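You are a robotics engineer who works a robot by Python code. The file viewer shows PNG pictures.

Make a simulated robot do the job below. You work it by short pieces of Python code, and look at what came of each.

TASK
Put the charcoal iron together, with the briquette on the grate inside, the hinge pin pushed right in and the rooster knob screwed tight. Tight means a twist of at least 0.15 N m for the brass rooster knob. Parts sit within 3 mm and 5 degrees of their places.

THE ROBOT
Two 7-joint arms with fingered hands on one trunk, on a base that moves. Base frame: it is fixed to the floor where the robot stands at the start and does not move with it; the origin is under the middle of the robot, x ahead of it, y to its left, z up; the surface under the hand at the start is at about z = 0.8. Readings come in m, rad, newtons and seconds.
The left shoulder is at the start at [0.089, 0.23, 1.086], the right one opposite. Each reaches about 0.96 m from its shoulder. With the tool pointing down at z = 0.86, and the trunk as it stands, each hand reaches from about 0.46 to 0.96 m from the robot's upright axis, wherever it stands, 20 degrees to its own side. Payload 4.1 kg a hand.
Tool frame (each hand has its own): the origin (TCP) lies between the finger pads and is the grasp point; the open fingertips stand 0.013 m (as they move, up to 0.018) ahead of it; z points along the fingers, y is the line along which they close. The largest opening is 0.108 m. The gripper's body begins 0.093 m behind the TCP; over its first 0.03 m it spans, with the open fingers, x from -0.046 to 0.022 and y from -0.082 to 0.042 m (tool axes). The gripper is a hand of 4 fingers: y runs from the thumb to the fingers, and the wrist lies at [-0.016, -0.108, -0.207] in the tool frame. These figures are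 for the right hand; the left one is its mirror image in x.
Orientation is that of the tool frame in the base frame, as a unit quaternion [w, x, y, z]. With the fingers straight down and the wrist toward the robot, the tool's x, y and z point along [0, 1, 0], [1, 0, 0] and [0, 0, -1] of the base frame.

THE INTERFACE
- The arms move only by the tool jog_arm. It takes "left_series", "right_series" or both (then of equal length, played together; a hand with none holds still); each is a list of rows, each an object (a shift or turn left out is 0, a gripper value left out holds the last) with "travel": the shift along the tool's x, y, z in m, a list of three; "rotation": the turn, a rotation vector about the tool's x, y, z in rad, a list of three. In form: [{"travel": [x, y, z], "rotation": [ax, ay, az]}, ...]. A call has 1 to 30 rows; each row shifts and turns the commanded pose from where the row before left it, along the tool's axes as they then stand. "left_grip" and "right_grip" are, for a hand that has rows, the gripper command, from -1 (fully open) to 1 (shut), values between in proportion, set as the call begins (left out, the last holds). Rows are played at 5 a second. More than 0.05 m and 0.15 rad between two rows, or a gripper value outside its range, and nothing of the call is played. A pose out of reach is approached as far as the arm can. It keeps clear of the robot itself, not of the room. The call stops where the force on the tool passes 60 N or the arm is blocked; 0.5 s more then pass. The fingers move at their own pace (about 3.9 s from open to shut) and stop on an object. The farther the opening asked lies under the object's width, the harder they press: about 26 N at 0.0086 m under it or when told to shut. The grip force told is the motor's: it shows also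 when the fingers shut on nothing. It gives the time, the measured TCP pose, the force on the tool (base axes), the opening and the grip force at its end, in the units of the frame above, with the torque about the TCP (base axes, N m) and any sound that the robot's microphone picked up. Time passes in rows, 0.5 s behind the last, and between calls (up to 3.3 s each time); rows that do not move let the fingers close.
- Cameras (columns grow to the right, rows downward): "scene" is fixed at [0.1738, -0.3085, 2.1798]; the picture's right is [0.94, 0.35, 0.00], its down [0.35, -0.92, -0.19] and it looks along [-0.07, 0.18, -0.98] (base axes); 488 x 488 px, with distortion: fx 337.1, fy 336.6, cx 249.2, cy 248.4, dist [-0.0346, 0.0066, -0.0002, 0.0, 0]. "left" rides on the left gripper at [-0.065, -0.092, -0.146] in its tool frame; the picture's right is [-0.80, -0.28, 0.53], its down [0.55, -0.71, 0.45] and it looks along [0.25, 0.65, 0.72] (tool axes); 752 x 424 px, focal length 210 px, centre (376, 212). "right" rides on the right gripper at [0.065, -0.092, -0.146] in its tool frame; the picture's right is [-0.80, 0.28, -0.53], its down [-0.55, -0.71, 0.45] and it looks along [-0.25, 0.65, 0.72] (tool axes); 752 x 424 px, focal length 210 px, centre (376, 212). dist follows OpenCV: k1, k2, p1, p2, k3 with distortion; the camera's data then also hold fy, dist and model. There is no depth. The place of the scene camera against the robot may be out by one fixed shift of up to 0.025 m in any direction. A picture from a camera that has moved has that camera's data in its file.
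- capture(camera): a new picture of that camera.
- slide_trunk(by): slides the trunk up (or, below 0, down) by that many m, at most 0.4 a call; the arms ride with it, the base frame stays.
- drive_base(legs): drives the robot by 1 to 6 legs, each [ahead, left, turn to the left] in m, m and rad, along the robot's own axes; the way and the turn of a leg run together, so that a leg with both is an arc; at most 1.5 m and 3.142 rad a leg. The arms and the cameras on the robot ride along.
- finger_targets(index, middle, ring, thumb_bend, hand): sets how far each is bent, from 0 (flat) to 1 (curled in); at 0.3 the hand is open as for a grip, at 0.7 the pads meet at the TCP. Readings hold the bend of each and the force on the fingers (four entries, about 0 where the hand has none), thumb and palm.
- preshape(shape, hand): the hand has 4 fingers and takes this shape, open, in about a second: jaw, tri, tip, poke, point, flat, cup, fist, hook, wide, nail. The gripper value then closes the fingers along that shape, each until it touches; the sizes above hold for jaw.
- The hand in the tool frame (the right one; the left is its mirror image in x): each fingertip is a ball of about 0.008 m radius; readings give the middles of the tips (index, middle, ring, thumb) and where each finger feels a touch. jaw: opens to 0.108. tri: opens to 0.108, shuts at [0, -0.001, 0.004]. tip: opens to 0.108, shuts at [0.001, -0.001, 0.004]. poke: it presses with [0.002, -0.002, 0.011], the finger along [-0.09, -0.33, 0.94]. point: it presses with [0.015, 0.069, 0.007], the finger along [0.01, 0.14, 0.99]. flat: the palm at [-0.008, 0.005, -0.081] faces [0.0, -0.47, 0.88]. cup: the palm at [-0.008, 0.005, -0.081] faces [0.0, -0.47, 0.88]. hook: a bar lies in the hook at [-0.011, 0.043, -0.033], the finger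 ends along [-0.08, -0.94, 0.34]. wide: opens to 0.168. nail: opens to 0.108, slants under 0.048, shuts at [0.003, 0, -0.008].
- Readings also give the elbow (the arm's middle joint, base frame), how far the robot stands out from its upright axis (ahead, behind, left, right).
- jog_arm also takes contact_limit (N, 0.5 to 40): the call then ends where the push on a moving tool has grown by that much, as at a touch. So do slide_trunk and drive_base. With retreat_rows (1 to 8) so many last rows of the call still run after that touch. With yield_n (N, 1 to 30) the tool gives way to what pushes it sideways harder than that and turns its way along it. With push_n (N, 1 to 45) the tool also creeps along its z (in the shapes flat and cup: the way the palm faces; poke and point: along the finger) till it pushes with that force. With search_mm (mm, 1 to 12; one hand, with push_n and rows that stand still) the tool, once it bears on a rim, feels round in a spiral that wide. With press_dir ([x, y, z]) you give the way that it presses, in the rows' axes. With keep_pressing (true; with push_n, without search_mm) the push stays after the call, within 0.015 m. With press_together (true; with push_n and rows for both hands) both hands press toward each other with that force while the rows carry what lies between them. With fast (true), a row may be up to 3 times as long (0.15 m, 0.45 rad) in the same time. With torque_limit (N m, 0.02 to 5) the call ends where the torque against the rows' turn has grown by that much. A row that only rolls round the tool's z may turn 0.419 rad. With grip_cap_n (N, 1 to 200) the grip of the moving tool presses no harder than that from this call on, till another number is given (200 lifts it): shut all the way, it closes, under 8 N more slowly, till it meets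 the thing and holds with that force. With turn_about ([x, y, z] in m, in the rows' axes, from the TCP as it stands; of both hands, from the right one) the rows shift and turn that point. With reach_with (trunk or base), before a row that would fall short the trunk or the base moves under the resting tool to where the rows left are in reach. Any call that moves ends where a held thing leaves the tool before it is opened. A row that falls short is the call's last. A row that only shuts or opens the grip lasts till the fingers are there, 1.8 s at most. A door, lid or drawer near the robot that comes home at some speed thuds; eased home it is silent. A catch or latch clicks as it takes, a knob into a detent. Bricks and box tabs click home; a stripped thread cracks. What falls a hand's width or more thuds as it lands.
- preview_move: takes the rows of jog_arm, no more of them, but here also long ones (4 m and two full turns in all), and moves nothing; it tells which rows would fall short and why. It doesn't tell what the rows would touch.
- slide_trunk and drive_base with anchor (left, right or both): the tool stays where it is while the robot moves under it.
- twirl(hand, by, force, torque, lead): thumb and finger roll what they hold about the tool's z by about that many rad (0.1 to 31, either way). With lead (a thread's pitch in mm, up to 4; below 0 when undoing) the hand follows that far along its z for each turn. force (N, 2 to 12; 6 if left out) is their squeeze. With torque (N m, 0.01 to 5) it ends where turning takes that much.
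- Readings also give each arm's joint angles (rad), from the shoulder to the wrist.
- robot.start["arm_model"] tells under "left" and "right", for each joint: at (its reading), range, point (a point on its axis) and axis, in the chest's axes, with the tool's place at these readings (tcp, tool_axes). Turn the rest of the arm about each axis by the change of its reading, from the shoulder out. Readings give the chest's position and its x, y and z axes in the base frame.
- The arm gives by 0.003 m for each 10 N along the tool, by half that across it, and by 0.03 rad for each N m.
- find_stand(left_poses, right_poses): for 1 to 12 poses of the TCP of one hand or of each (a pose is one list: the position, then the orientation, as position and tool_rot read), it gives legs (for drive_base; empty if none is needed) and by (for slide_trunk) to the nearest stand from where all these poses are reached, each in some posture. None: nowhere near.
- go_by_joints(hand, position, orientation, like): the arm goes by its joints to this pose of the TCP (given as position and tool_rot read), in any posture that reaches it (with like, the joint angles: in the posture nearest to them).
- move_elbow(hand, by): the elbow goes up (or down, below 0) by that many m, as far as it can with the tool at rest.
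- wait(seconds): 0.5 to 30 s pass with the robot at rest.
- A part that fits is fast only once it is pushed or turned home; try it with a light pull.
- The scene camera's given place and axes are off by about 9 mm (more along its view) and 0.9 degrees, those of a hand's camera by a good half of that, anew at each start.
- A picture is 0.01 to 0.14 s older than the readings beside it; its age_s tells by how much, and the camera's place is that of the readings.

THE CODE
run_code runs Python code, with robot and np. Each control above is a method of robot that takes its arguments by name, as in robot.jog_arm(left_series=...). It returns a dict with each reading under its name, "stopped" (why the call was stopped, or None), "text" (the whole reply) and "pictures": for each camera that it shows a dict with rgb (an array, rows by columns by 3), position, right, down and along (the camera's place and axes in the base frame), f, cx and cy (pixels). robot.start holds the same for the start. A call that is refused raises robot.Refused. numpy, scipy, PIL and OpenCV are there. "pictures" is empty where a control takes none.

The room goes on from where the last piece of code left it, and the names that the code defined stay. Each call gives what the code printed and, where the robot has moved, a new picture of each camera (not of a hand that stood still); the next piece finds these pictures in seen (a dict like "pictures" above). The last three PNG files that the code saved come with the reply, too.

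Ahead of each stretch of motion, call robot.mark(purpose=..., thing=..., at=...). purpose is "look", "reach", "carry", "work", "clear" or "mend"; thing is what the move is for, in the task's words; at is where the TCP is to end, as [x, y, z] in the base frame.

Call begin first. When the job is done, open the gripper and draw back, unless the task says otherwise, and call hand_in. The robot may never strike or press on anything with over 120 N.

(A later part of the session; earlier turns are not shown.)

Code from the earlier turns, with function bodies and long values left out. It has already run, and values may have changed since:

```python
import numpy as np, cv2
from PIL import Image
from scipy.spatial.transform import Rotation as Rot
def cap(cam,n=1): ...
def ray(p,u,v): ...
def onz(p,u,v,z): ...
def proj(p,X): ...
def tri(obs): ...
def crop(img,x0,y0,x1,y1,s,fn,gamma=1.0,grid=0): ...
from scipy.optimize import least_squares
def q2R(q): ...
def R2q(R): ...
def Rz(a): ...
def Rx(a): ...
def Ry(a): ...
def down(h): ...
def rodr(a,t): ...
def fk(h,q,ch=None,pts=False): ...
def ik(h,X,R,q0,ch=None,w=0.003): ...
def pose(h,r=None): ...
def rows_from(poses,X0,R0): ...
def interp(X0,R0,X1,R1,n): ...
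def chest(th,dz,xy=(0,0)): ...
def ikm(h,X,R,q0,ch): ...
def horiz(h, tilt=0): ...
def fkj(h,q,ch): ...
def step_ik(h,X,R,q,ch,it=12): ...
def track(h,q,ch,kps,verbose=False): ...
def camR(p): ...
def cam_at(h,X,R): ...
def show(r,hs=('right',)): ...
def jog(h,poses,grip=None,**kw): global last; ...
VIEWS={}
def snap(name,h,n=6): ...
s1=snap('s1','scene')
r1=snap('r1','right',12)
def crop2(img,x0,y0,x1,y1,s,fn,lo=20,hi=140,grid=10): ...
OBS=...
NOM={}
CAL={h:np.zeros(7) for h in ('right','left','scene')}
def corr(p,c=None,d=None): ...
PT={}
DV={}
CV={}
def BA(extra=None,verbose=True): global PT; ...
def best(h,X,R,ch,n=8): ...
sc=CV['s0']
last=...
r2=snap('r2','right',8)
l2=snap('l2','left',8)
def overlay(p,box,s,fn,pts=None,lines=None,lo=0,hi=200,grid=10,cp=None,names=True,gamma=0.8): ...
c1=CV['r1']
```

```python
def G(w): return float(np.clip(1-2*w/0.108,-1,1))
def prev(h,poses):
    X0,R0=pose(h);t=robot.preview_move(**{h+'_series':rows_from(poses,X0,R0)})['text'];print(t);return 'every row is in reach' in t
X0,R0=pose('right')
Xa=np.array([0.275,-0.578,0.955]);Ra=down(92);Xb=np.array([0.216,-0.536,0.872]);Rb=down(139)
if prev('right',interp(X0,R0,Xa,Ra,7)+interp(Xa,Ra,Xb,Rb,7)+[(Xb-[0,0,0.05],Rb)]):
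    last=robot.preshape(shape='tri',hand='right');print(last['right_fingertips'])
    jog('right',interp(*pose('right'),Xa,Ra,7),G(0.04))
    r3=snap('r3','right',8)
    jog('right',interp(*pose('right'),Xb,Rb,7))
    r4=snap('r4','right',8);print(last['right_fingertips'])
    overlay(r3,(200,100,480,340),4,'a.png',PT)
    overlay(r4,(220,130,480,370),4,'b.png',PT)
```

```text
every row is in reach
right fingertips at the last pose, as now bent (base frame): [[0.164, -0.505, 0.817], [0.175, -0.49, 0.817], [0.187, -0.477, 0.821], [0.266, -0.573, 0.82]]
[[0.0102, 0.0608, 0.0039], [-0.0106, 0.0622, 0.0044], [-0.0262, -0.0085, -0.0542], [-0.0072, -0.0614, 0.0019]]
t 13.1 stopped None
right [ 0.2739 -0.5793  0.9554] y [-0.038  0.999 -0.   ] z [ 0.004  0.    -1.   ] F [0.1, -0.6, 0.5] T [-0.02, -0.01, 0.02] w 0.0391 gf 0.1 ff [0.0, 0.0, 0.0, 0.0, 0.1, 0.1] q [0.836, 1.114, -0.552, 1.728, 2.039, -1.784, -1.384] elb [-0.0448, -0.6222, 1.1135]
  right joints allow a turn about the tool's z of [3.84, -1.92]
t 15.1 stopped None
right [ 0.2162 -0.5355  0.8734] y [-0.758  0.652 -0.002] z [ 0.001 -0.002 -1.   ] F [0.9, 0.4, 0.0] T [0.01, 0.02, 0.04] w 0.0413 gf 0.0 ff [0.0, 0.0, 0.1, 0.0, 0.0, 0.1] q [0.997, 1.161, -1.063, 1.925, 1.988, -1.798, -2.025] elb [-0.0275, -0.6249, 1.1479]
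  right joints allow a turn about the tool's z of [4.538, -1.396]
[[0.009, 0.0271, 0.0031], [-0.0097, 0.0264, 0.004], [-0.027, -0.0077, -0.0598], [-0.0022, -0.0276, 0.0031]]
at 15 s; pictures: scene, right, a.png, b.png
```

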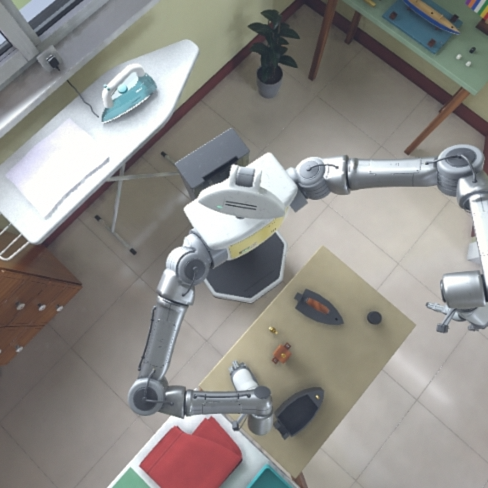

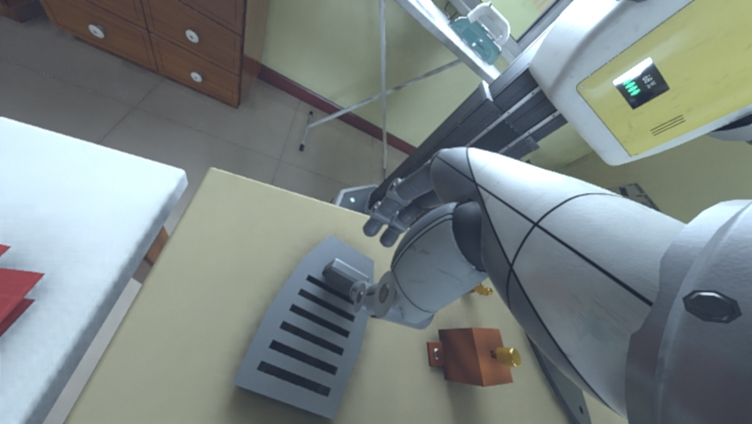

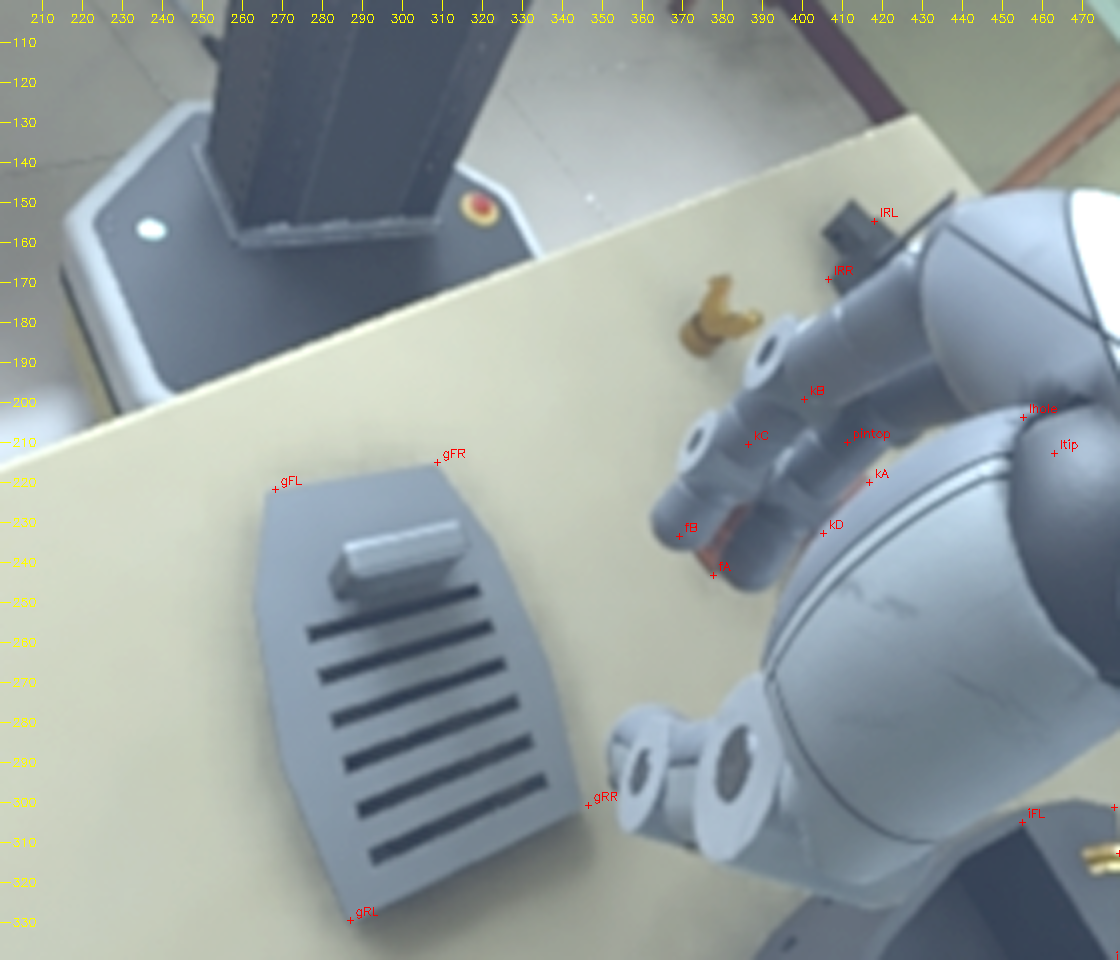

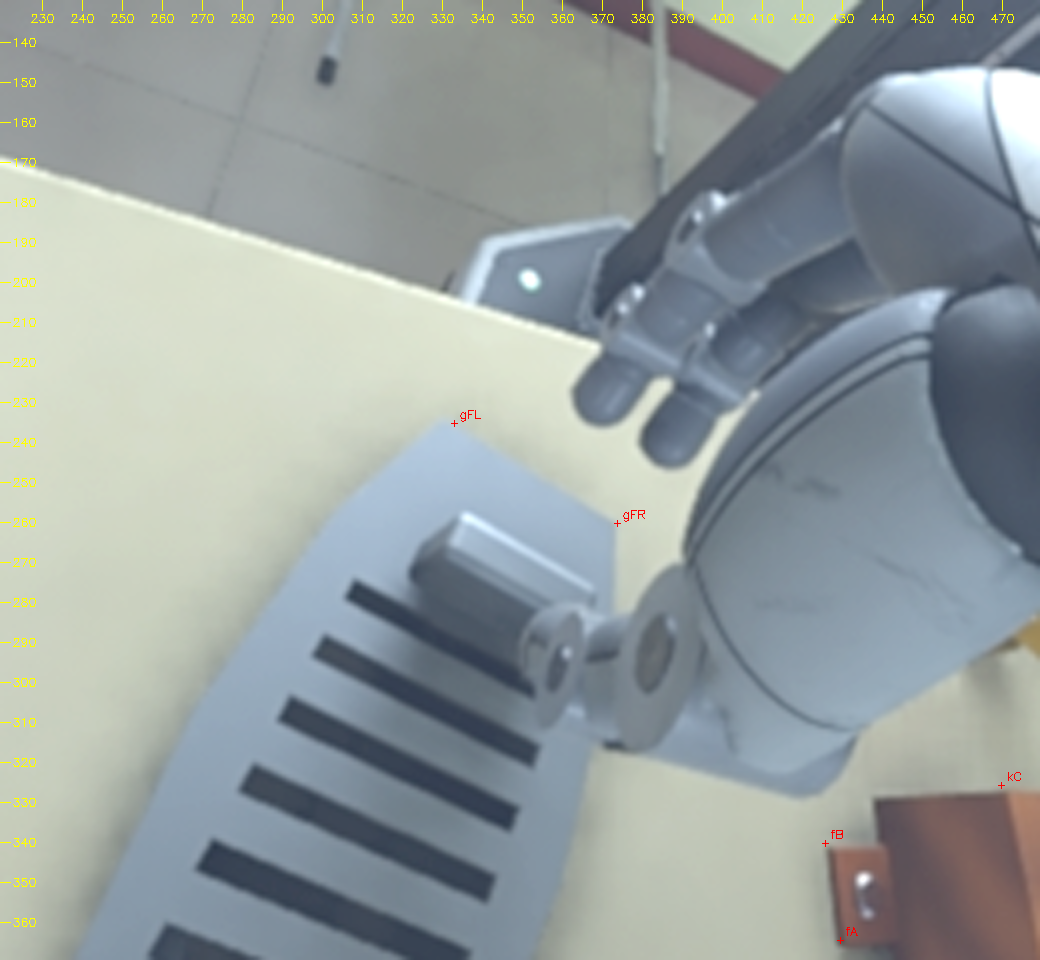

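```python
def tipsw(p): X,R=p['tcp'];return {f't{i}':X+R@np.array(t) for i,t in enumerate(p['tips'])}
overlay(r4,(225,205,405,424),6,'a.png',tipsw(r4))
overlay(r4,(415,310,535,400),9,'b.png',{})
overlay(r3,(360,280,560,424),6,'c.png',{},hi=160)
```

```text
at 15 s; pictures: a.png, b.png, c.png
```

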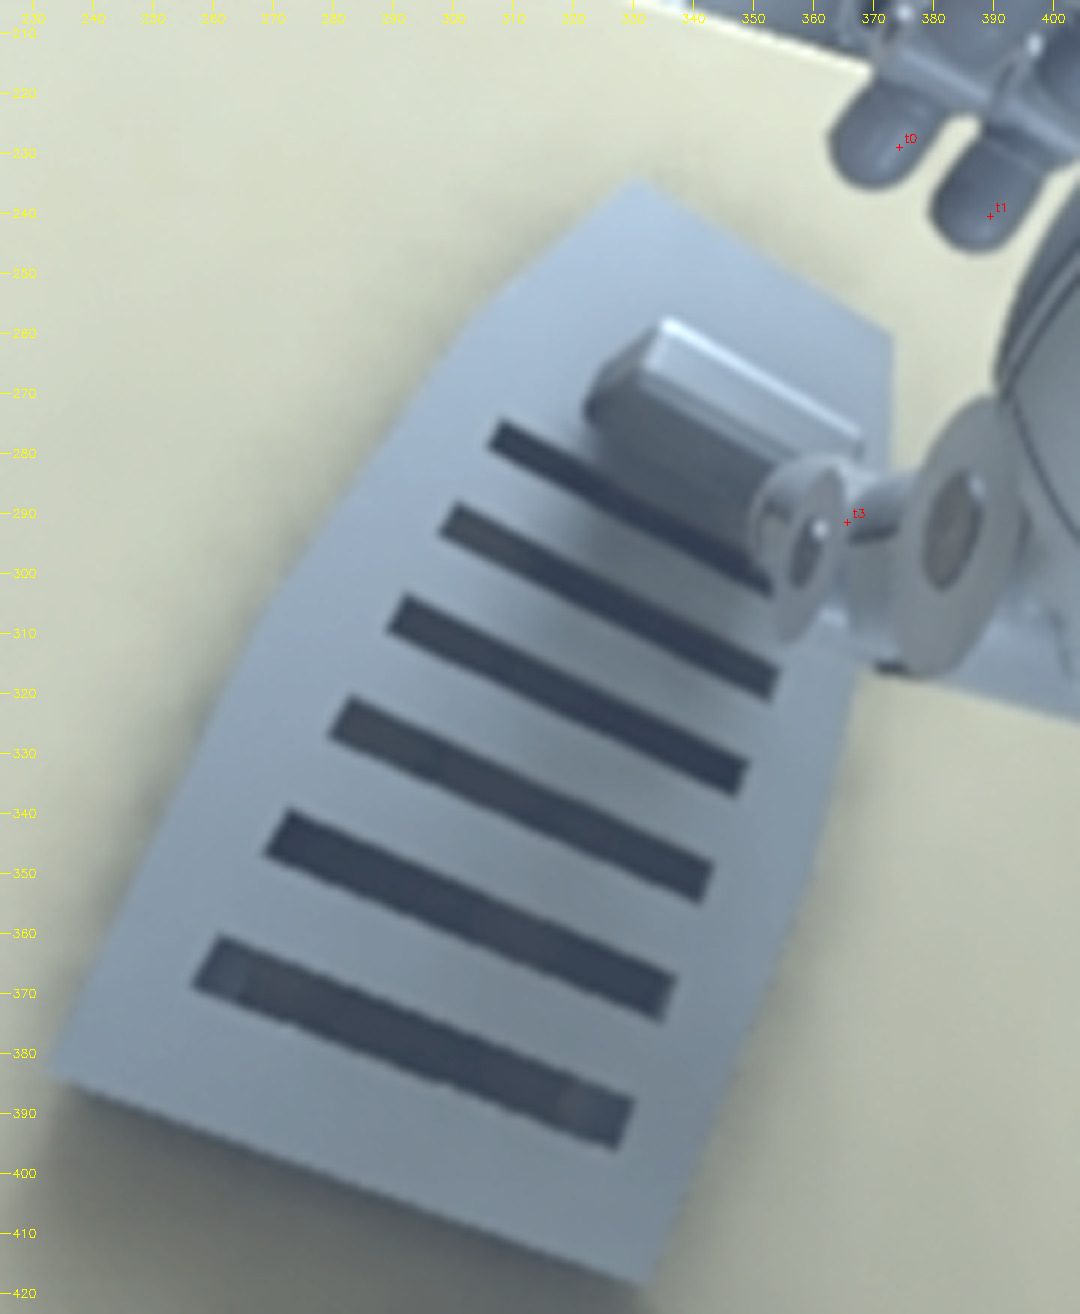

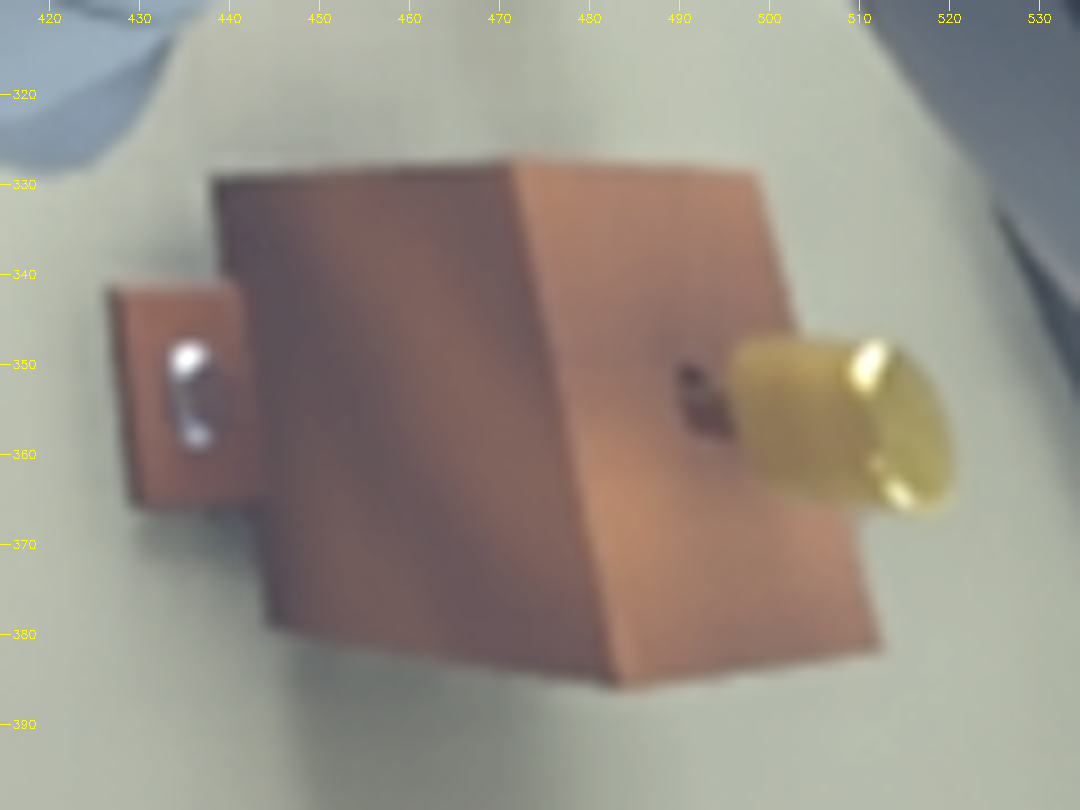

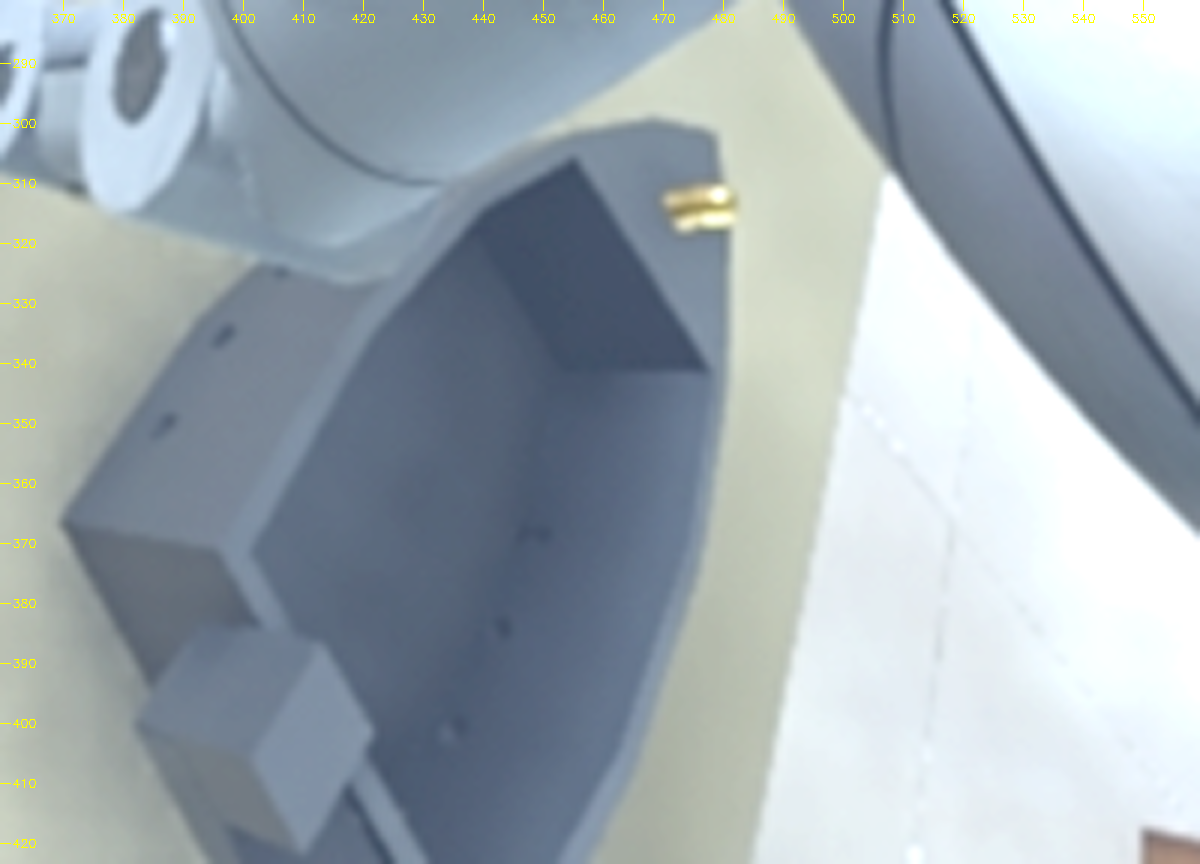

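```python
def enh(p,box,s,fn,plo=2,phi=85,grid=10):
    x0,y0,x1,y1=box;a=p['rgb'][y0:y1,x0:x1].astype(float)
    lo=np.percentile(a,plo,axis=(0,1));hi=np.percentile(a,phi,axis=(0,1))
    b=(np.clip((p['rgb']-lo)/(hi-lo),0,1)*255).astype(np.uint8);print(lo,hi)
    return crop(b,x0,y0,x1,y1,s,fn,1.0,grid)
enh(r3,(378,375,430,424),16,'a.png',1,80)
enh(r1,(328,275,378,310),18,'b.png',1,65)
s2=snap('s2','scene',10)
enh(s2,(265,405,305,445),20,'c.png',1,50)
```

```text
[36. 44. 58.] [69. 80. 90.]
[39. 48. 61.] [67. 76. 86.]
[45. 50. 60.] [78. 81. 84.]
at 15 s; pictures: a.png, b.png, c.png
```

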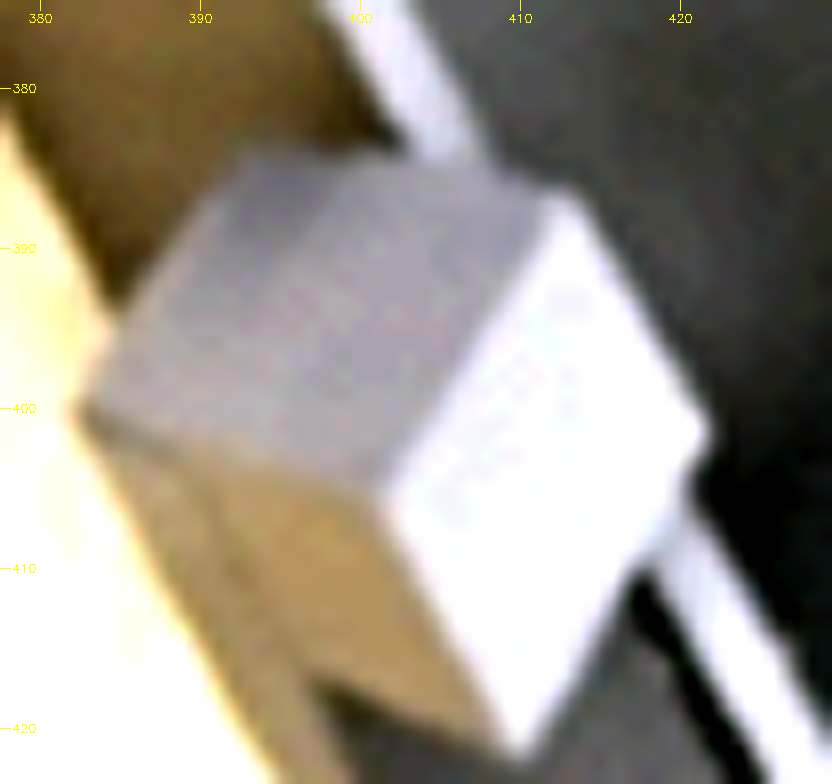

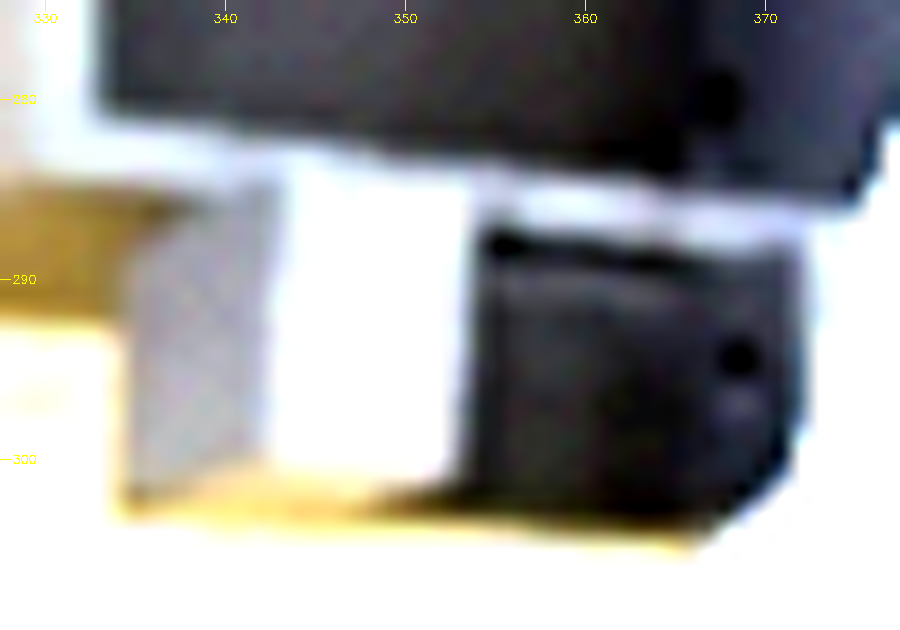

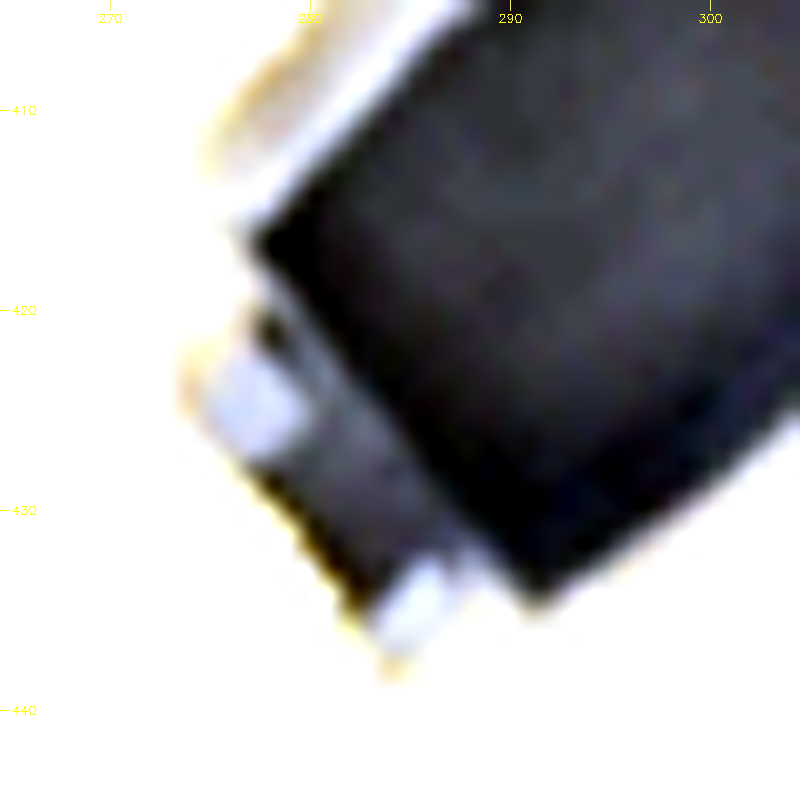

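```python
OBS['r4']={'gFL':(330.7,233.7),'gFR':(373.3,260.3),'gRL':(232,383.3),'gRR':(332,419.2),'s1L':(306.9,276.4),'s6L':(258.5,364.3),'s6R':(328.8,392.1),'s3L':(290.4,306.3),'s3R':(348.6,334.4),
 'kC':(471.4,326.8),'kB':(498.8,328.7),'kA':(512.8,382.1),'kD':(483.6,386.3),'fB':(426,341.2),'fA':(429,366),'pintop':(515,357),'tabL':(333.8,261.5)}
OBS['r3']={'iFL':(455.2,305.5),'iFR':(478,341.8),'btip':(478.8,301.5),'oRL':(396.2,371.2),'oRLb':(369.5,366.7),'iRL':(401.2,371.2),'studtop':(480.3,313.8),'flFR':(452.3,341.2),
 'LOF':(412.8,386.1),'LIR':(410,422.6),'LOR':(401.1,405.4),'LORb':(382,400.1),'gFL':(266,221.8),'gFR':(307.8,215.3),'gRR':(345,302.5),'gRL':(287,329.8),'s1L':(276.5,258.3),'s3L':(282.5,280),'s3R':(325.8,265.3),'s6L':(292,314.3),'s6R':(336.3,294.5),'tabL':(286,239),'tabR':(315.3,232.5)}
OBS['r1'].update({'LOF':(343.2,283.4),'LOR':(342.4,300.5),'LIR':(352.8,301.6),'LORb':(333.9,302.8),'flFR':(361.6,224),'s1L':(154.9,312.1),'s3L':(183.9,318.5),'s3R':(214.7,270.1),'s6L':(223.3,326.9),'s6R':(247.5,280.1),'tabL':(140,295),'tabR':(166.8,260.7)})
OBS['r2']={'gFL':(109.5,293.3),'gFR':(151.5,245.3),'gRR':(267.5,271.3),'gRL':(240,331),'s1L':(167.3,305.8),'s3L':(194.8,311.8),'s3R':(222.5,265.5),'s6L':(232.5,319.8),'s6R':(254.5,274.8),'iFL':(348,202.3),'kB':(236,148.5),'kA':(270.3,156.3),'kC':(231.3,173.5),'kD':(267.8,179.8),'btip':(362.5,183.5),'lhole':(298.3,102.3)}
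OBS['l2']={'tcorner':(439.8,262.3),'briq':(485.7,317.3),'ltip':(551.8,361),'lhole':(565,383.8)}
TIPOBS=[('r4',0,(370,228.8)),('r4',1,(386.8,239.3)),('r3',0,(369.5,229)),('r3',1,(387,239.5))]
EPOCH={'r0':0,'r1':0,'l0':0};CUR=1
for v in VIEWS:
    if v not in EPOCH and VIEWS[v]['hand']!='scene':EPOCH[v]=1
def toolpose(p):
    t,C=NOM[p['hand']];X,R=p['tcp']
    Rc=Rot.from_matrix(camR(p)).as_matrix()@C.T
    Rm=R@Rot.from_rotvec(0.5*Rot.from_matrix(R.T@Rc).as_rotvec()).as_matrix()
    return 0.5*(X+np.array(p['position'])-Rm@t),Rm
for n in VIEWS:
    p=VIEWS[n]
    if p['hand']!='scene':
        X,R=p['tcp'];print(n,R.T@(p['position']-X),Rot.from_matrix(NOM[p['hand']][1].T@R.T@camR(p)).as_rotvec())
def rv2R(v):
    t=np.linalg.norm(v);return np.eye(3) if t<1e-12 else rodr(v/t,t)
def camfrom(h,X,R,c=None):
    c=CAL[h] if c is None else c;t,C=NOM[h];C=R@C;C2=C@rv2R(c[3:6])
    return {'position':X+R@t+C@c[:3],'right':C2[:,0],'down':C2[:,1],'along':C2[:,2],'f':209.7*(1+c[6]),'cx':375.5,'cy':211.5}
corr0=corr
def corr(p,c=None,d=None,e=None):
    if p['hand']=='scene': return corr0(p,c,None)
    if 'tp' not in p:p['tp']=toolpose(p)
    X,R=p['tp']
    if d is not None: X=X+d[:3];R=rv2R(d[3:])@R
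    if e is not None: E=rodr([0,0,1],e[2]);X=E@X+[e[0],e[1],0];R=E@R
    q=camfrom(p['hand'],X,R,c);q['tp']=(X,R);return q
def BA(extra=None,verbose=True):
    global PT
    vs=list(OBS);names=sorted({n for v in vs for n in OBS[v] if sum(n in OBS[w] for w in vs)>1})
    X0=np.array([PT[n] if n in PT else tri([(corr(VIEWS[v]),*OBS[v][n]) for v in vs if n in OBS[v]])[0] for n in names])
    hs=list(CAL);ne=CUR;nv=len(vs)
    x0=np.r_[np.concatenate([CAL[h] for h in hs]),np.zeros(6*nv+3*ne),X0.ravel()]
    idx={v:[i for i,n in enumerate(names) if n in OBS[v]] for v in vs};uv={v:np.array([OBS[v][names[i]] for i in idx[v]]) for v in vs}
    def un(x): return {h:x[7*i:7*i+7] for i,h in enumerate(hs)},x[21:21+6*nv].reshape(-1,6),x[21+6*nv:21+6*nv+3*ne].reshape(-1,3),x[21+6*nv+3*ne:].reshape(-1,3)
    def cv(v,k,c,d,e):
        ep=EPOCH.get(v,CUR);p=VIEWS[v];return corr(p,c[p['hand']],d[k],e[ep] if ep<CUR else None)
    def f(x):
        c,d,e,X=un(x);r=[]
        for k,v in enumerate(vs): r.append(((proj(cv(v,k,c,d,e),X[idx[v]])-uv[v])/0.35).ravel())
        for h in hs: r.append(c[h]/(np.array([.015,.015,.02,.012,.012,.012,.003]) if h=='scene' else np.array([.003,.003,.005,.007,.007,.007,.003])))
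        r.append((d/np.array([.0004]*3+[.0012]*3)).ravel());r.append((e/[.003,.003,.005]).ravel())
        for v,i,u in TIPOBS:
            h=VIEWS[v]['hand'];r.append((proj(camfrom(h,np.zeros(3),np.eye(3),c[h]),VIEWS[v]['tips'][i])[0]-u)/1.0)
        if extra: r.append(np.array(extra(dict(zip(names,X)),c)))
        return np.concatenate(r)
    s=least_squares(f,x0,loss='soft_l1',f_scale=2.0,x_scale=0.001,max_nfev=25)
    c,d,e,X=un(s.x);cov=np.linalg.inv(s.jac.T@s.jac);sc,sd,se,sX=un(np.sqrt(np.diag(cov)))
    for h in hs: CAL[h]=c[h];print(h,c[h],'+-',sc[h])
    print('epochs',e,se)
    for k,v in enumerate(vs):
        DV[v]=d[k];CV[v]=cv(v,k,c,d,e);er=proj(CV[v],X[idx[v]])-uv[v]
        print(v,'rms',np.sqrt((er**2).mean()).round(2),(d[k]*1000).round(1),[(names[i],x.round(1).tolist()) for i,x in zip(idx[v],er) if np.abs(x).max()>0.8])
    print('tips',[(proj(camfrom(VIEWS[v]['hand'],np.zeros(3),np.eye(3)),VIEWS[v]['tips'][i])[0]-u).round(1).tolist() for v,i,u in TIPOBS])
    PT=dict(zip(names,X))
    if verbose:
        for n,x,sx in zip(names,X,sX):
            if not n.startswith('_'): print(n,x,(sx*1000).round(1))
BA()
```

```text
r0 [ 0.0659 -0.09   -0.146 ] [ 0. -0.  0.]
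l0 [-0.0658 -0.0914 -0.1455] [ 0.0014 -0.0055  0.0007]
r1 [ 0.0649 -0.0914 -0.1455] [ 0.0012  0.0018 -0.0015]
r2 [ 0.0641 -0.0952 -0.1457] [ 0.0025  0.0042 -0.0039]
l2 [-0.0653 -0.0916 -0.1448] [ 0.0021 -0.0027  0.001 ]
r3 [ 0.0668 -0.0928 -0.145 ] [ 0.0033  0.0025 -0.0033]
r4 [ 0.0666 -0.0935 -0.1455] [0.0015 0.0025 0.0009]
right [ 0.0047 -0.0023  0.0088 -0.0019 -0.0053 -0.0002  0.0022] +- [0.0006 0.0006 0.001  0.0023 0.0024 0.0023 0.002 ]
left [ 0.0012  0.0016  0.0006 -0.0084  0.0078 -0.0004 -0.0013] +- [0.0025 0.0025 0.003  0.005  0.0053 0.0043 0.0031]
scene [-0.0081  0.0029 -0.0095  0.0054  0.0024  0.0047 -0.0005] +- [0.0095 0.0097 0.0068 0.0073 0.0066 0.004  0.003 ]
epochs [[ 0.001  -0.0001 -0.0009]] [[0.0008 0.0007 0.0013]]
r0 rms 0.18 [ 0.  -0.1 -0.  -0.2  0.8  1. ] []
r1 rms 0.31 [-0.2 -0.  -0.2 -0.1  0.1 -0.4] [('gFL', [-1.4, 0.4]), ('oRL', [-1.2, 0.0])]
s0 rms 0.24 [-0. -0.  0.  0. -0. -0.] []
l0 rms 0.11 [ 0.2  0.1 -0.1  0.2 -0.6  0.1] []
r4 rms 0.22 [ 0.1 -0.1 -0.3 -0.6 -0.4  0.4] []
r3 rms 0.24 [-0.1  0.3  0.5  0.6  0.4 -0.4] [('gRR', [0.5, -0.9])]
r2 rms 0.25 [ 0.2 -0.1  0.   0.3 -0.8 -0.5] []
l2 rms 0.27 [-0.2 -0.1  0.1 -0.2  0.8 -0.1] []
tips [[0.9, -0.7], [-0.3, 0.4], [-0.0, 0.1], [-0.5, 0.2]]
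LIR [ 0.403  -0.6616  0.8804] [1.6 0.6 2.3]
LOF [ 0.4016 -0.6339  0.8776] [1.5 0.6 2.4]
LOR [ 0.3891 -0.653   0.8804] [1.6 0.6 2.5]
LORb [ 0.3942 -0.6537  0.84  ] [1.6 0.6 2.8]
briq [ 0.6443 -0.147   0.8252] [2.1 2.5 2.5]
btip [ 0.528  -0.4766  0.8604] [1.3 1.1 1.8]
fA [ 0.3356 -0.4555  0.8007] [0.7 1.  1.6]
fB [ 0.3134 -0.4478  0.8009] [0.7 1.  1.6]
flFR [ 0.5289 -0.5394  0.8079] [3.8 1.8 4.2]
gFL [ 0.1711 -0.5366  0.8108] [0.7 0.9 2.1]
gFR [ 0.2091 -0.4925  0.8105] [0.6 1.1 2. ]
gRL [ 0.2676 -0.6332  0.8112] [0.5 0.4 2.6]
gRR [ 0.3188 -0.5739  0.8125] [0.5 0.6 1.6]
iFL [ 0.4733 -0.5104  0.8601] [1.  0.9 1.7]
iFR [ 0.5269 -0.5409  0.8594] [1.2 1.  1.8]
iRL [ 0.3968 -0.6238  0.86  ] [0.8 0.6 1.6]
kA [ 0.373  -0.3941  0.8502] [0.8 1.1 1.4]
kB [ 0.327  -0.3763  0.8501] [0.8 1.1 1.4]
kC [ 0.3087 -0.4231  0.8505] [0.7 0.9 1.4]
kD [ 0.3542 -0.442   0.8518] [0.7 0.9 1.4]
lRL [ 0.3479 -0.1324  0.81  ] [1.6 2.7 2.3]
lRR [ 0.3333 -0.2206  0.807 ] [1.3 1.9 2.3]
lhole [ 0.5023 -0.2055  0.8119] [1.6 2.1 2.2]
ltip [ 0.5368 -0.2109  0.8098] [1.6 2.1 2.4]
oRL [ 0.3903 -0.6262  0.86  ] [0.8 0.6 1.6]
oRLb [ 0.3902 -0.626   0.8003] [0.8 0.7 2. ]
pintop [ 0.3415 -0.4098  0.875 ] [0.7 0.9 1.3]
s1L [ 0.2103 -0.5714  0.813 ] [0.5 0.8 2.6]
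s3L [ 0.2315 -0.5898  0.8128] [0.4 0.7 2.9]
s3R [ 0.27   -0.5449  0.8131] [0.5 0.9 2.4]
s6L [ 0.2636 -0.6169  0.81  ] [0.5 0.5 2.9]
s6R [ 0.3017 -0.5724  0.8137] [0.6 0.7 2.3]
studtop [ 0.5127 -0.5057  0.8744] [1.2 1.1 1.8]
tabL [ 0.2058 -0.5533  0.8371] [0.6 1.  2.4]
tabR [ 0.2303 -0.5245  0.8387] [0.5 1.3 3. ]
tcorner [ 0.8203 -0.1165  0.7991] [3.7 3.2 3.7]
at 15 s; pictures: none, as the robot has not moved
```

```python
def jog(h,poses,grip=None,frm=None,hold=0,**kw):
    global last
    X0,R0=frm if frm is not None else pose(h);a={h+'_series':rows_from(poses,X0,R0)+[{'travel':[0,0,0]}]*hold}
    if grip is not None:a[h+'_grip']=grip
    last=robot.jog_arm(**a,**kw);show(last,(h,));return last
f0=CV['r4']['tp'];print(f0)
Xg=np.array([0.218,-0.539,0.830]);Rg=down(139.2)
jog('right',interp(*f0,Xg,Rg,4),frm=f0)
if not last['stopped'] and np.linalg.norm(last['right_ft_force'])<4:
    jog('right',[],1.0,hold=4)
    print(last['text'])
    r5=snap('r5','right',8)
    overlay(r5,(200,190,440,424),5,'a.png',PT)
```

```text
(array([ 0.2163, -0.5366,  0.8729]), array([[-0.6524, -0.7579,  0.0004],
       [-0.7579,  0.6524, -0.0012],
       [ 0.0006, -0.0011, -1.    ]]))
t 16.4 stopped None
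right [ 0.2202 -0.5381  0.8293] y [-0.751  0.66   0.002] z [-0.005 -0.002 -1.   ] F [0.4, 0.0, 0.2] T [-0.03, 0.01, 0.01] w 0.0413 gf 0.0 ff [0.1, 0.0, 0.0, 0.1, 0.0, 0.0] q [0.941, 1.107, -1.091, 1.864, 1.908, -1.765, -2.061] elb [-0.0252, -0.6213, 1.1212]
  right joints allow a turn about the tool's z of [4.538, -1.396]
t 19.3 stopped None
right [ 0.2204 -0.538   0.8295] y [-0.749  0.662  0.001] z [-0.002 -0.001 -1.   ] F [0.3, -0.2, 0.3] T [0.01, 0.0, -0.06] w 0.006 gf 25.7 ff [12.1, 12.6, 0.1, 0.0, 24.9, 0.1] q [0.941, 1.108, -1.091, 1.866, 1.908, -1.763, -2.061] elb [-0.0252, -0.6213, 1.1212]
  left_mean force [0.13, -0.15, 0.08]
  right_mean force [-0.28, 0.21, 0.03]
  right_touch [[0.0101, 0.0041, 0.0038], [-0.0069, 0.0042, 0.0022], None, [-0.0004, -0.0083, 0.0027]]
  right joints allow a turn about the tool's z of [4.538, -1.396]
time_s: 19.3
left_position: [0.6763, -0.1311, 1.2742]
left_tool_rot: [0.001, 0.712, 0.702, 0.0]
left_ft_force: [-0.5, -0.4, 0.1]
left_mean force: [0.13, -0.15, 0.08]
left_ft_torque: [0.03, -0.01, 0.0]
left_grip_width: 0.1077
left_gripper_force: 0.1
left_shape: jaw
left_bend: [0.3, 0.3, 0.3, 0.3]
left_finger forces: [0.1, 0.1, 0.0, 0.0, 0.0, 0.0]
left_fingertips: [[-0.0089, 0.0614, 0.0037], [0.0097, 0.0618, 0.0042], [0.0278, 0.0622, -0.0007], [0.0069, -0.0609, 0.0023]]
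left_joint angles: [1.953, 1.216, -1.328, 1.531, -1.735, 1.73, -1.913]
left_elbow: [0.536, 0.2111, 1.3982]
right_position: [0.2204, -0.538, 0.8295]
right_tool_rot: [-0.001, -0.411, 0.912, 0.0]
right_ft_force: [0.3, -0.2, 0.3]
right_mean force: [-0.28, 0.21, 0.03]
right_ft_torque: [0.01, 0.0, -0.06]
right_grip_width: 0.006
right_gripper_force: 25.7
right_shape: tri
right_bend: [0.7, 0.69, 1.0, 0.65]
right_finger forces: [12.1, 12.6, 0.1, 0.0, 24.9, 0.1]
right_fingertips: [[0.01, 0.0091, 0.0045], [-0.0068, 0.0087, 0.0033], [-0.0267, -0.0064, -0.0697], [-0.0003, -0.0134, 0.0024]]
right_touch: [[0.0101, 0.0041, 0.0038], [-0.0069, 0.0042, 0.0022], -, [-0.0004, -0.0083, 0.0027]]
right_joint angles: [0.941, 1.108, -1.091, 1.866, 1.908, -1.763, -2.061]
right_elbow: [-0.0252, -0.6213, 1.1212]
right joints allow a turn about the tool's z of: [4.538, -1.396]
trunk travel left (down, up): [-0.693, 0.247]
robot x, y, heading: [-0.001, 0.0005, -0.591]
stands out: [0.702, 0.289, 0.548, 0.601]
chest position: [0.0037, -0.0027, 1.1863]
chest axes: [[0.8306, -0.5569, -0.0042], [0.5569, 0.8306, 0.0003], [0.0033, -0.0026, 1.0]]
at 19 s; pictures: scene, right, a.png
```

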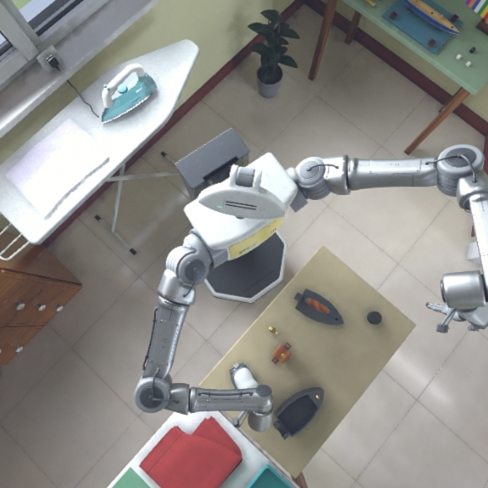

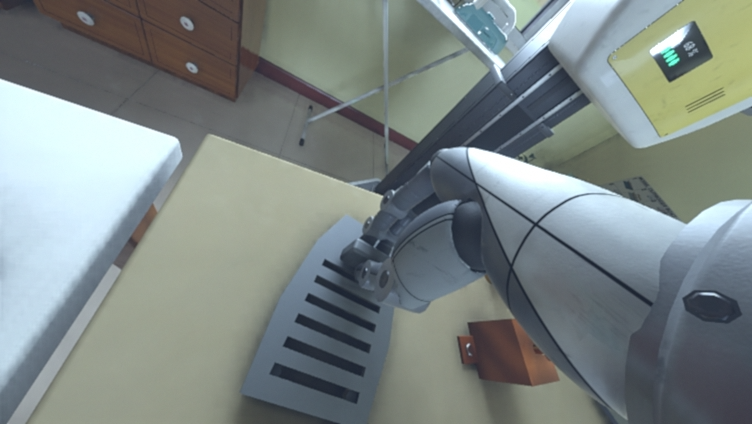

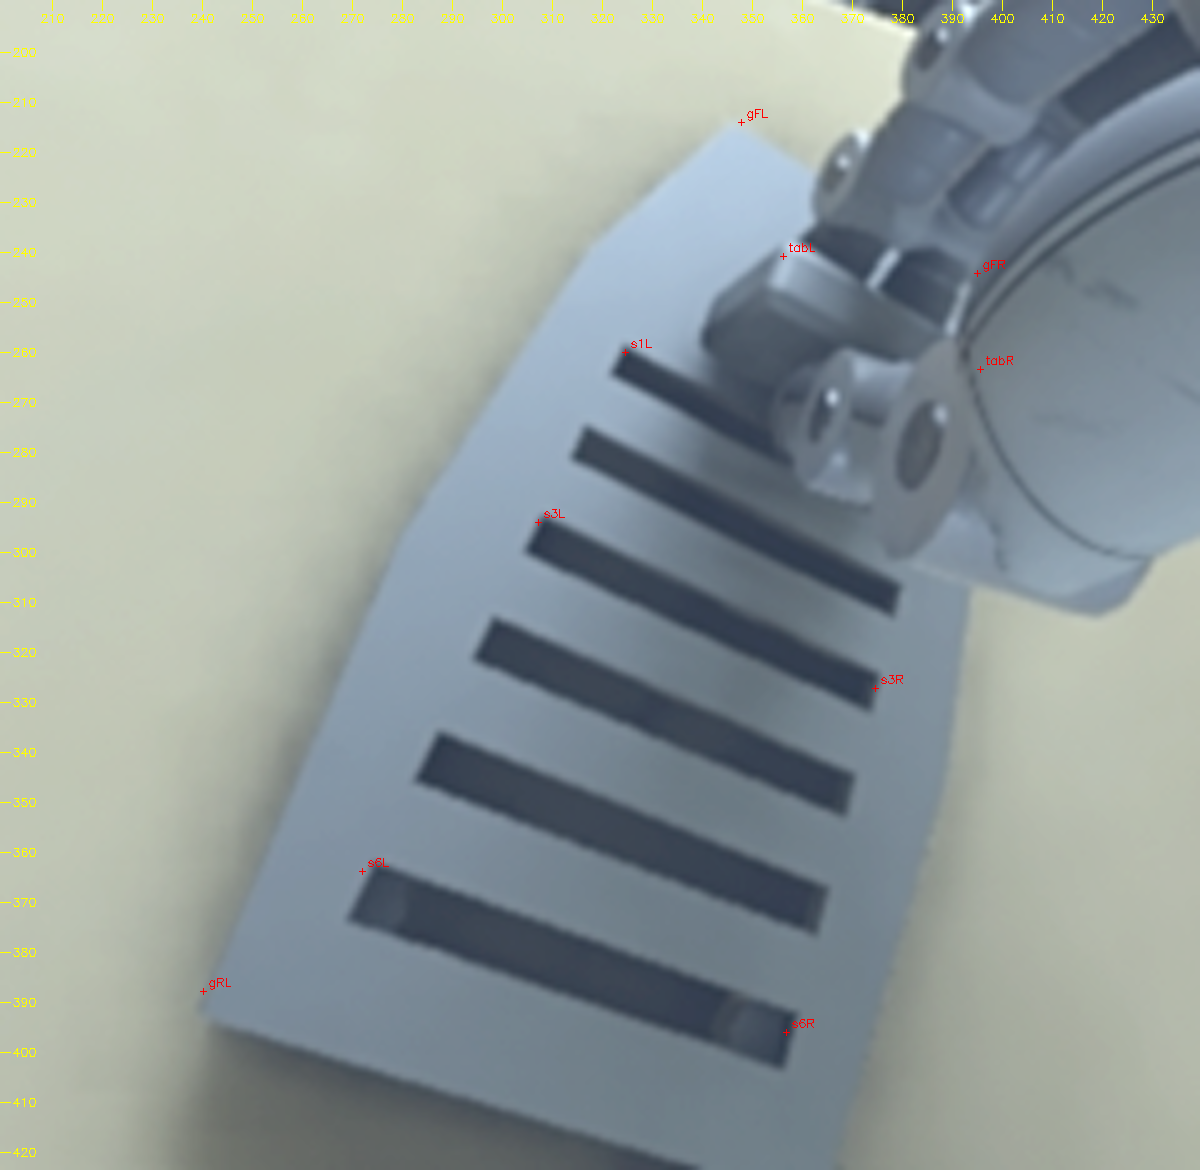

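```python
from scipy.interpolate import CubicSpline, PchipInterpolator
def path(start,wps,vmax=0.03,wmax=0.12,ease=True):
    # smooth path through waypoints [(X,R)], rows evenly spaced in a mixed metric
    Xs=np.array([start[0]]+[np.array(w[0],float) for w in wps]);Rs=[start[1]]+[w[1] for w in wps]
    rv=[Rot.from_matrix(Rs[i].T@Rs[i+1]).as_rotvec() for i in range(len(wps))]
    d=np.array([max(np.linalg.norm(Xs[i+1]-Xs[i])/vmax,np.linalg.norm(rv[i])/wmax,0.3) for i in range(len(wps))])
    T=np.r_[0,np.cumsum(d)];sp=PchipInterpolator(T,Xs)
    n=int(np.ceil(T[-1]))+(2 if ease else 0);w=np.ones(n)
    if ease and n>=4: w[0]=w[-1]=0.3;w[1]=w[-2]=0.7
    ts=np.cumsum(w)/w.sum()*T[-1];out=[]
    for t in ts:
        i=min(np.searchsorted(T,t,side='right')-1,len(wps)-1);s=(t-T[i])/d[i]
        out.append((sp(t),Rs[i]@rv2R(rv[i]*s)))
    return out
robot.mark(purpose='carry',thing='grate',at=[0.482,-0.558,0.838])
X0,R0=pose('right')
jog('right',path((X0,R0),[(X0+[0,0,0.035],R0),([0.27,-0.545,0.93],down(118))],0.02))
r6=snap('r6','right',8);print(last['right_fingertips'])
def intool(p,X): Xt,Rt=corr(p)['tp'];return Rt.T@(np.array(X)-Xt)
def outtool(p,x): Xt,Rt=corr(p)['tp'];return Xt+Rt@np.array(x)
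gn=['gFL','gFR','gRL','gRR','s1L','s3L','s3R','s6L','s6R','tabL','tabR']
overlay(r6,(200,190,440,424),5,'a.png',{n:outtool(r6,intool(r5,PT[n])) for n in gn})
```

```text
t 21.3 stopped None
right [ 0.27   -0.5451  0.93  ] y [-0.477  0.879  0.002] z [-0.002  0.001 -1.   ] F [0.9, -1.1, -4.1] T [0.07, 0.03, -0.01] w 0.006 gf 25.9 ff [10.8, 13.2, 0.0, 0.0, 24.3, 0.1] q [1.089, 1.145, -0.998, 1.77, 2.133, -1.751, -1.763] elb [-0.0109, -0.6248, 1.1732]
  right_touch [[0.0092, 0.0039, 0.004], [-0.0063, 0.0042, 0.0039], None, [0.0009, -0.008, 0.0018]]
  right joints allow a turn about the tool's z of [4.189, -1.571]
[[0.0087, 0.0083, 0.0036], [-0.0068, 0.0087, 0.0033], [-0.0273, -0.0038, -0.0704], [0.0004, -0.0128, 0.0023]]
at 21 s; pictures: scene, right, a.png
```

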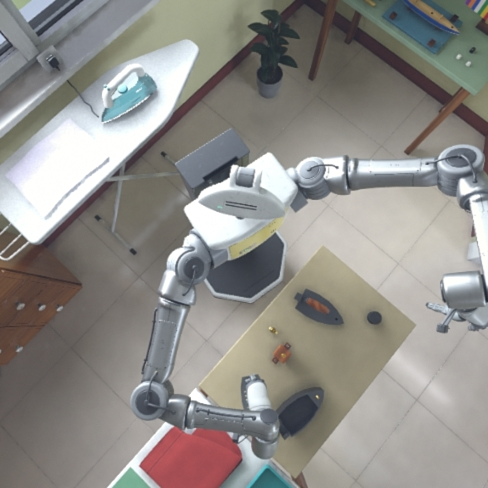

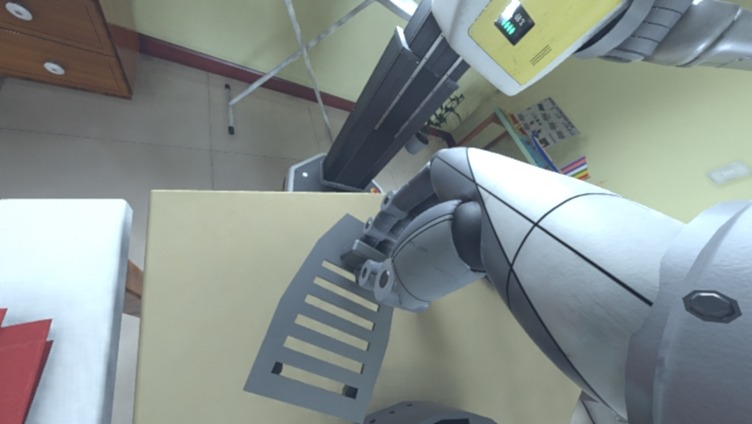

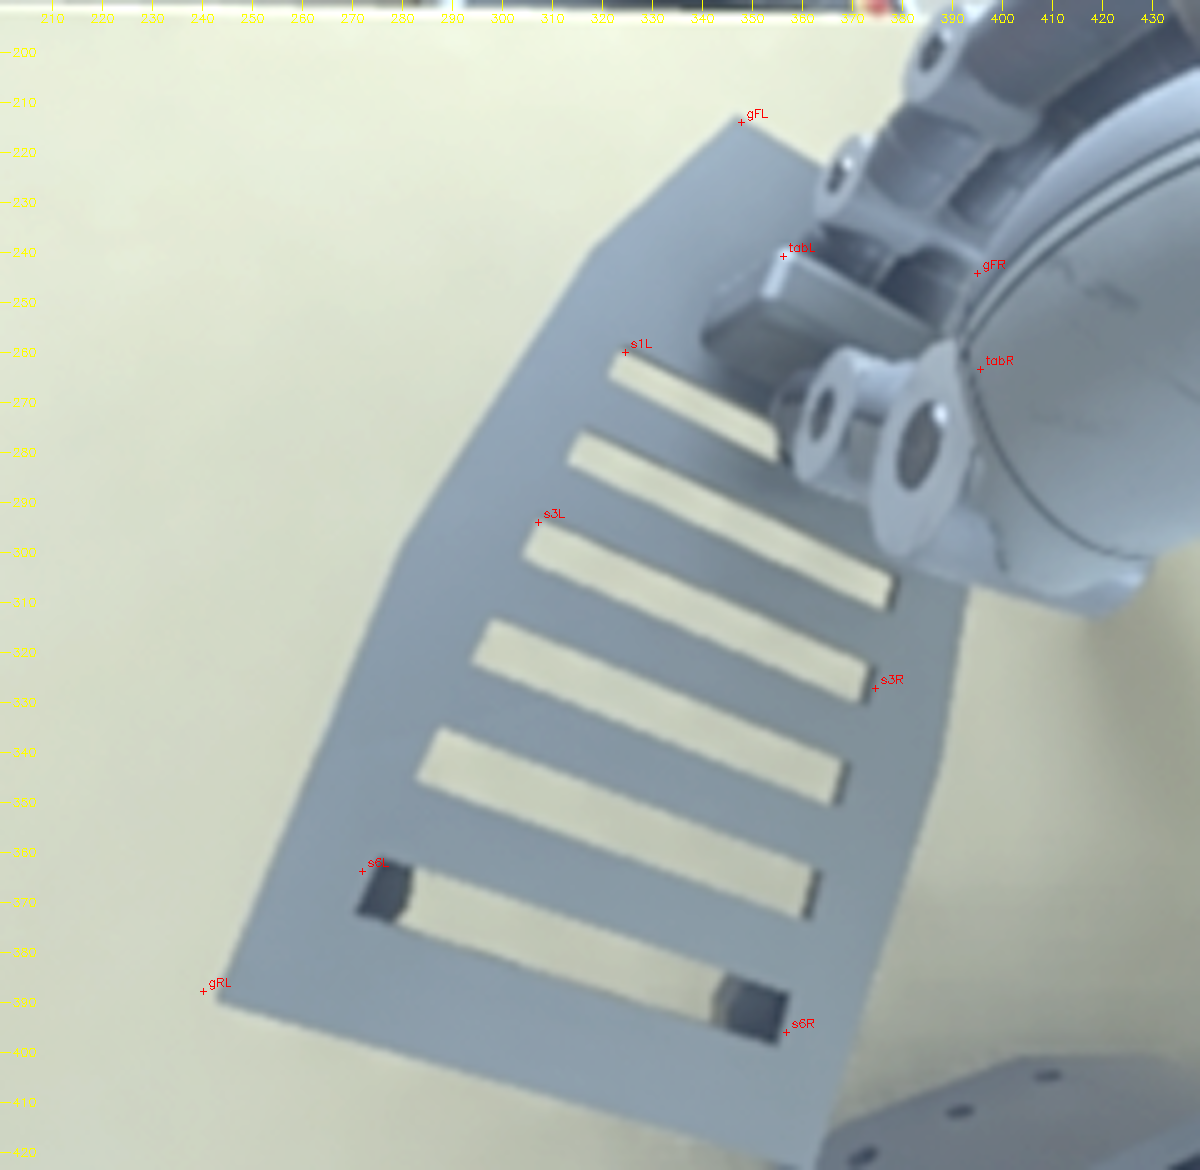

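```python
def ortho(p,cp,O,Rm,ur,vr,ppm=4000,lo=0,hi=170,ticks=0.01):
    # plane through O spanned by Rm[:,0] (to the right), Rm[:,1] (up in the picture)
    us=np.arange(ur[0],ur[1],1/ppm);vs=np.arange(vr[1],vr[0],-1/ppm);U,V=np.meshgrid(us,vs)
    X=np.array(O)+U.reshape(-1,1)*Rm[:,0]+V.reshape(-1,1)*Rm[:,1];uv=proj(cp,X).astype(np.float32)
    a=cv2.remap(p['rgb'].astype(np.float32),uv[:,0].reshape(U.shape),uv[:,1].reshape(U.shape),cv2.INTER_CUBIC)
    a=(np.clip((a-lo)/(hi-lo),0,1)*255).astype(np.uint8)
    for u in np.arange(np.ceil(ur[0]/ticks),ur[1]/ticks)*ticks:
        x=int(round((u-ur[0])*ppm));cv2.putText(a,'%d'%round(u*1000),(x-8,10),0,0.35,(255,255,0),1)
        for v in np.arange(np.ceil(vr[0]/ticks),vr[1]/ticks)*ticks:
            y=int(round((vr[1]-v)*ppm));cv2.circle(a,(x,y),1,(255,0,0),-1)
            cv2.putText(a,'%d'%round(v*1000),(0,y+3),0,0.35,(255,255,0),1)
    return a
OB=np.array([0.4322,-0.644,0.86]);RB=Rz(60.4)
Image.fromarray(np.vstack([ortho(VIEWS[v],CV[v],OB,RB,(-0.045,0.205),(-0.06,0.06),lo=25,hi=125) for v in ('r0','r1','r3')])).save('a.png')
OG=np.array([0.2932,-0.6036,0.812]);RGt=Rz(139.2)
Image.fromarray(np.vstack([ortho(VIEWS[v],CV[v],OG,RGt,(-0.045,0.205),(-0.06,0.06)) for v in ('r1','r3','r4')])).save('b.png')
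```

```text
at 21 s; pictures: a.png, b.png
```

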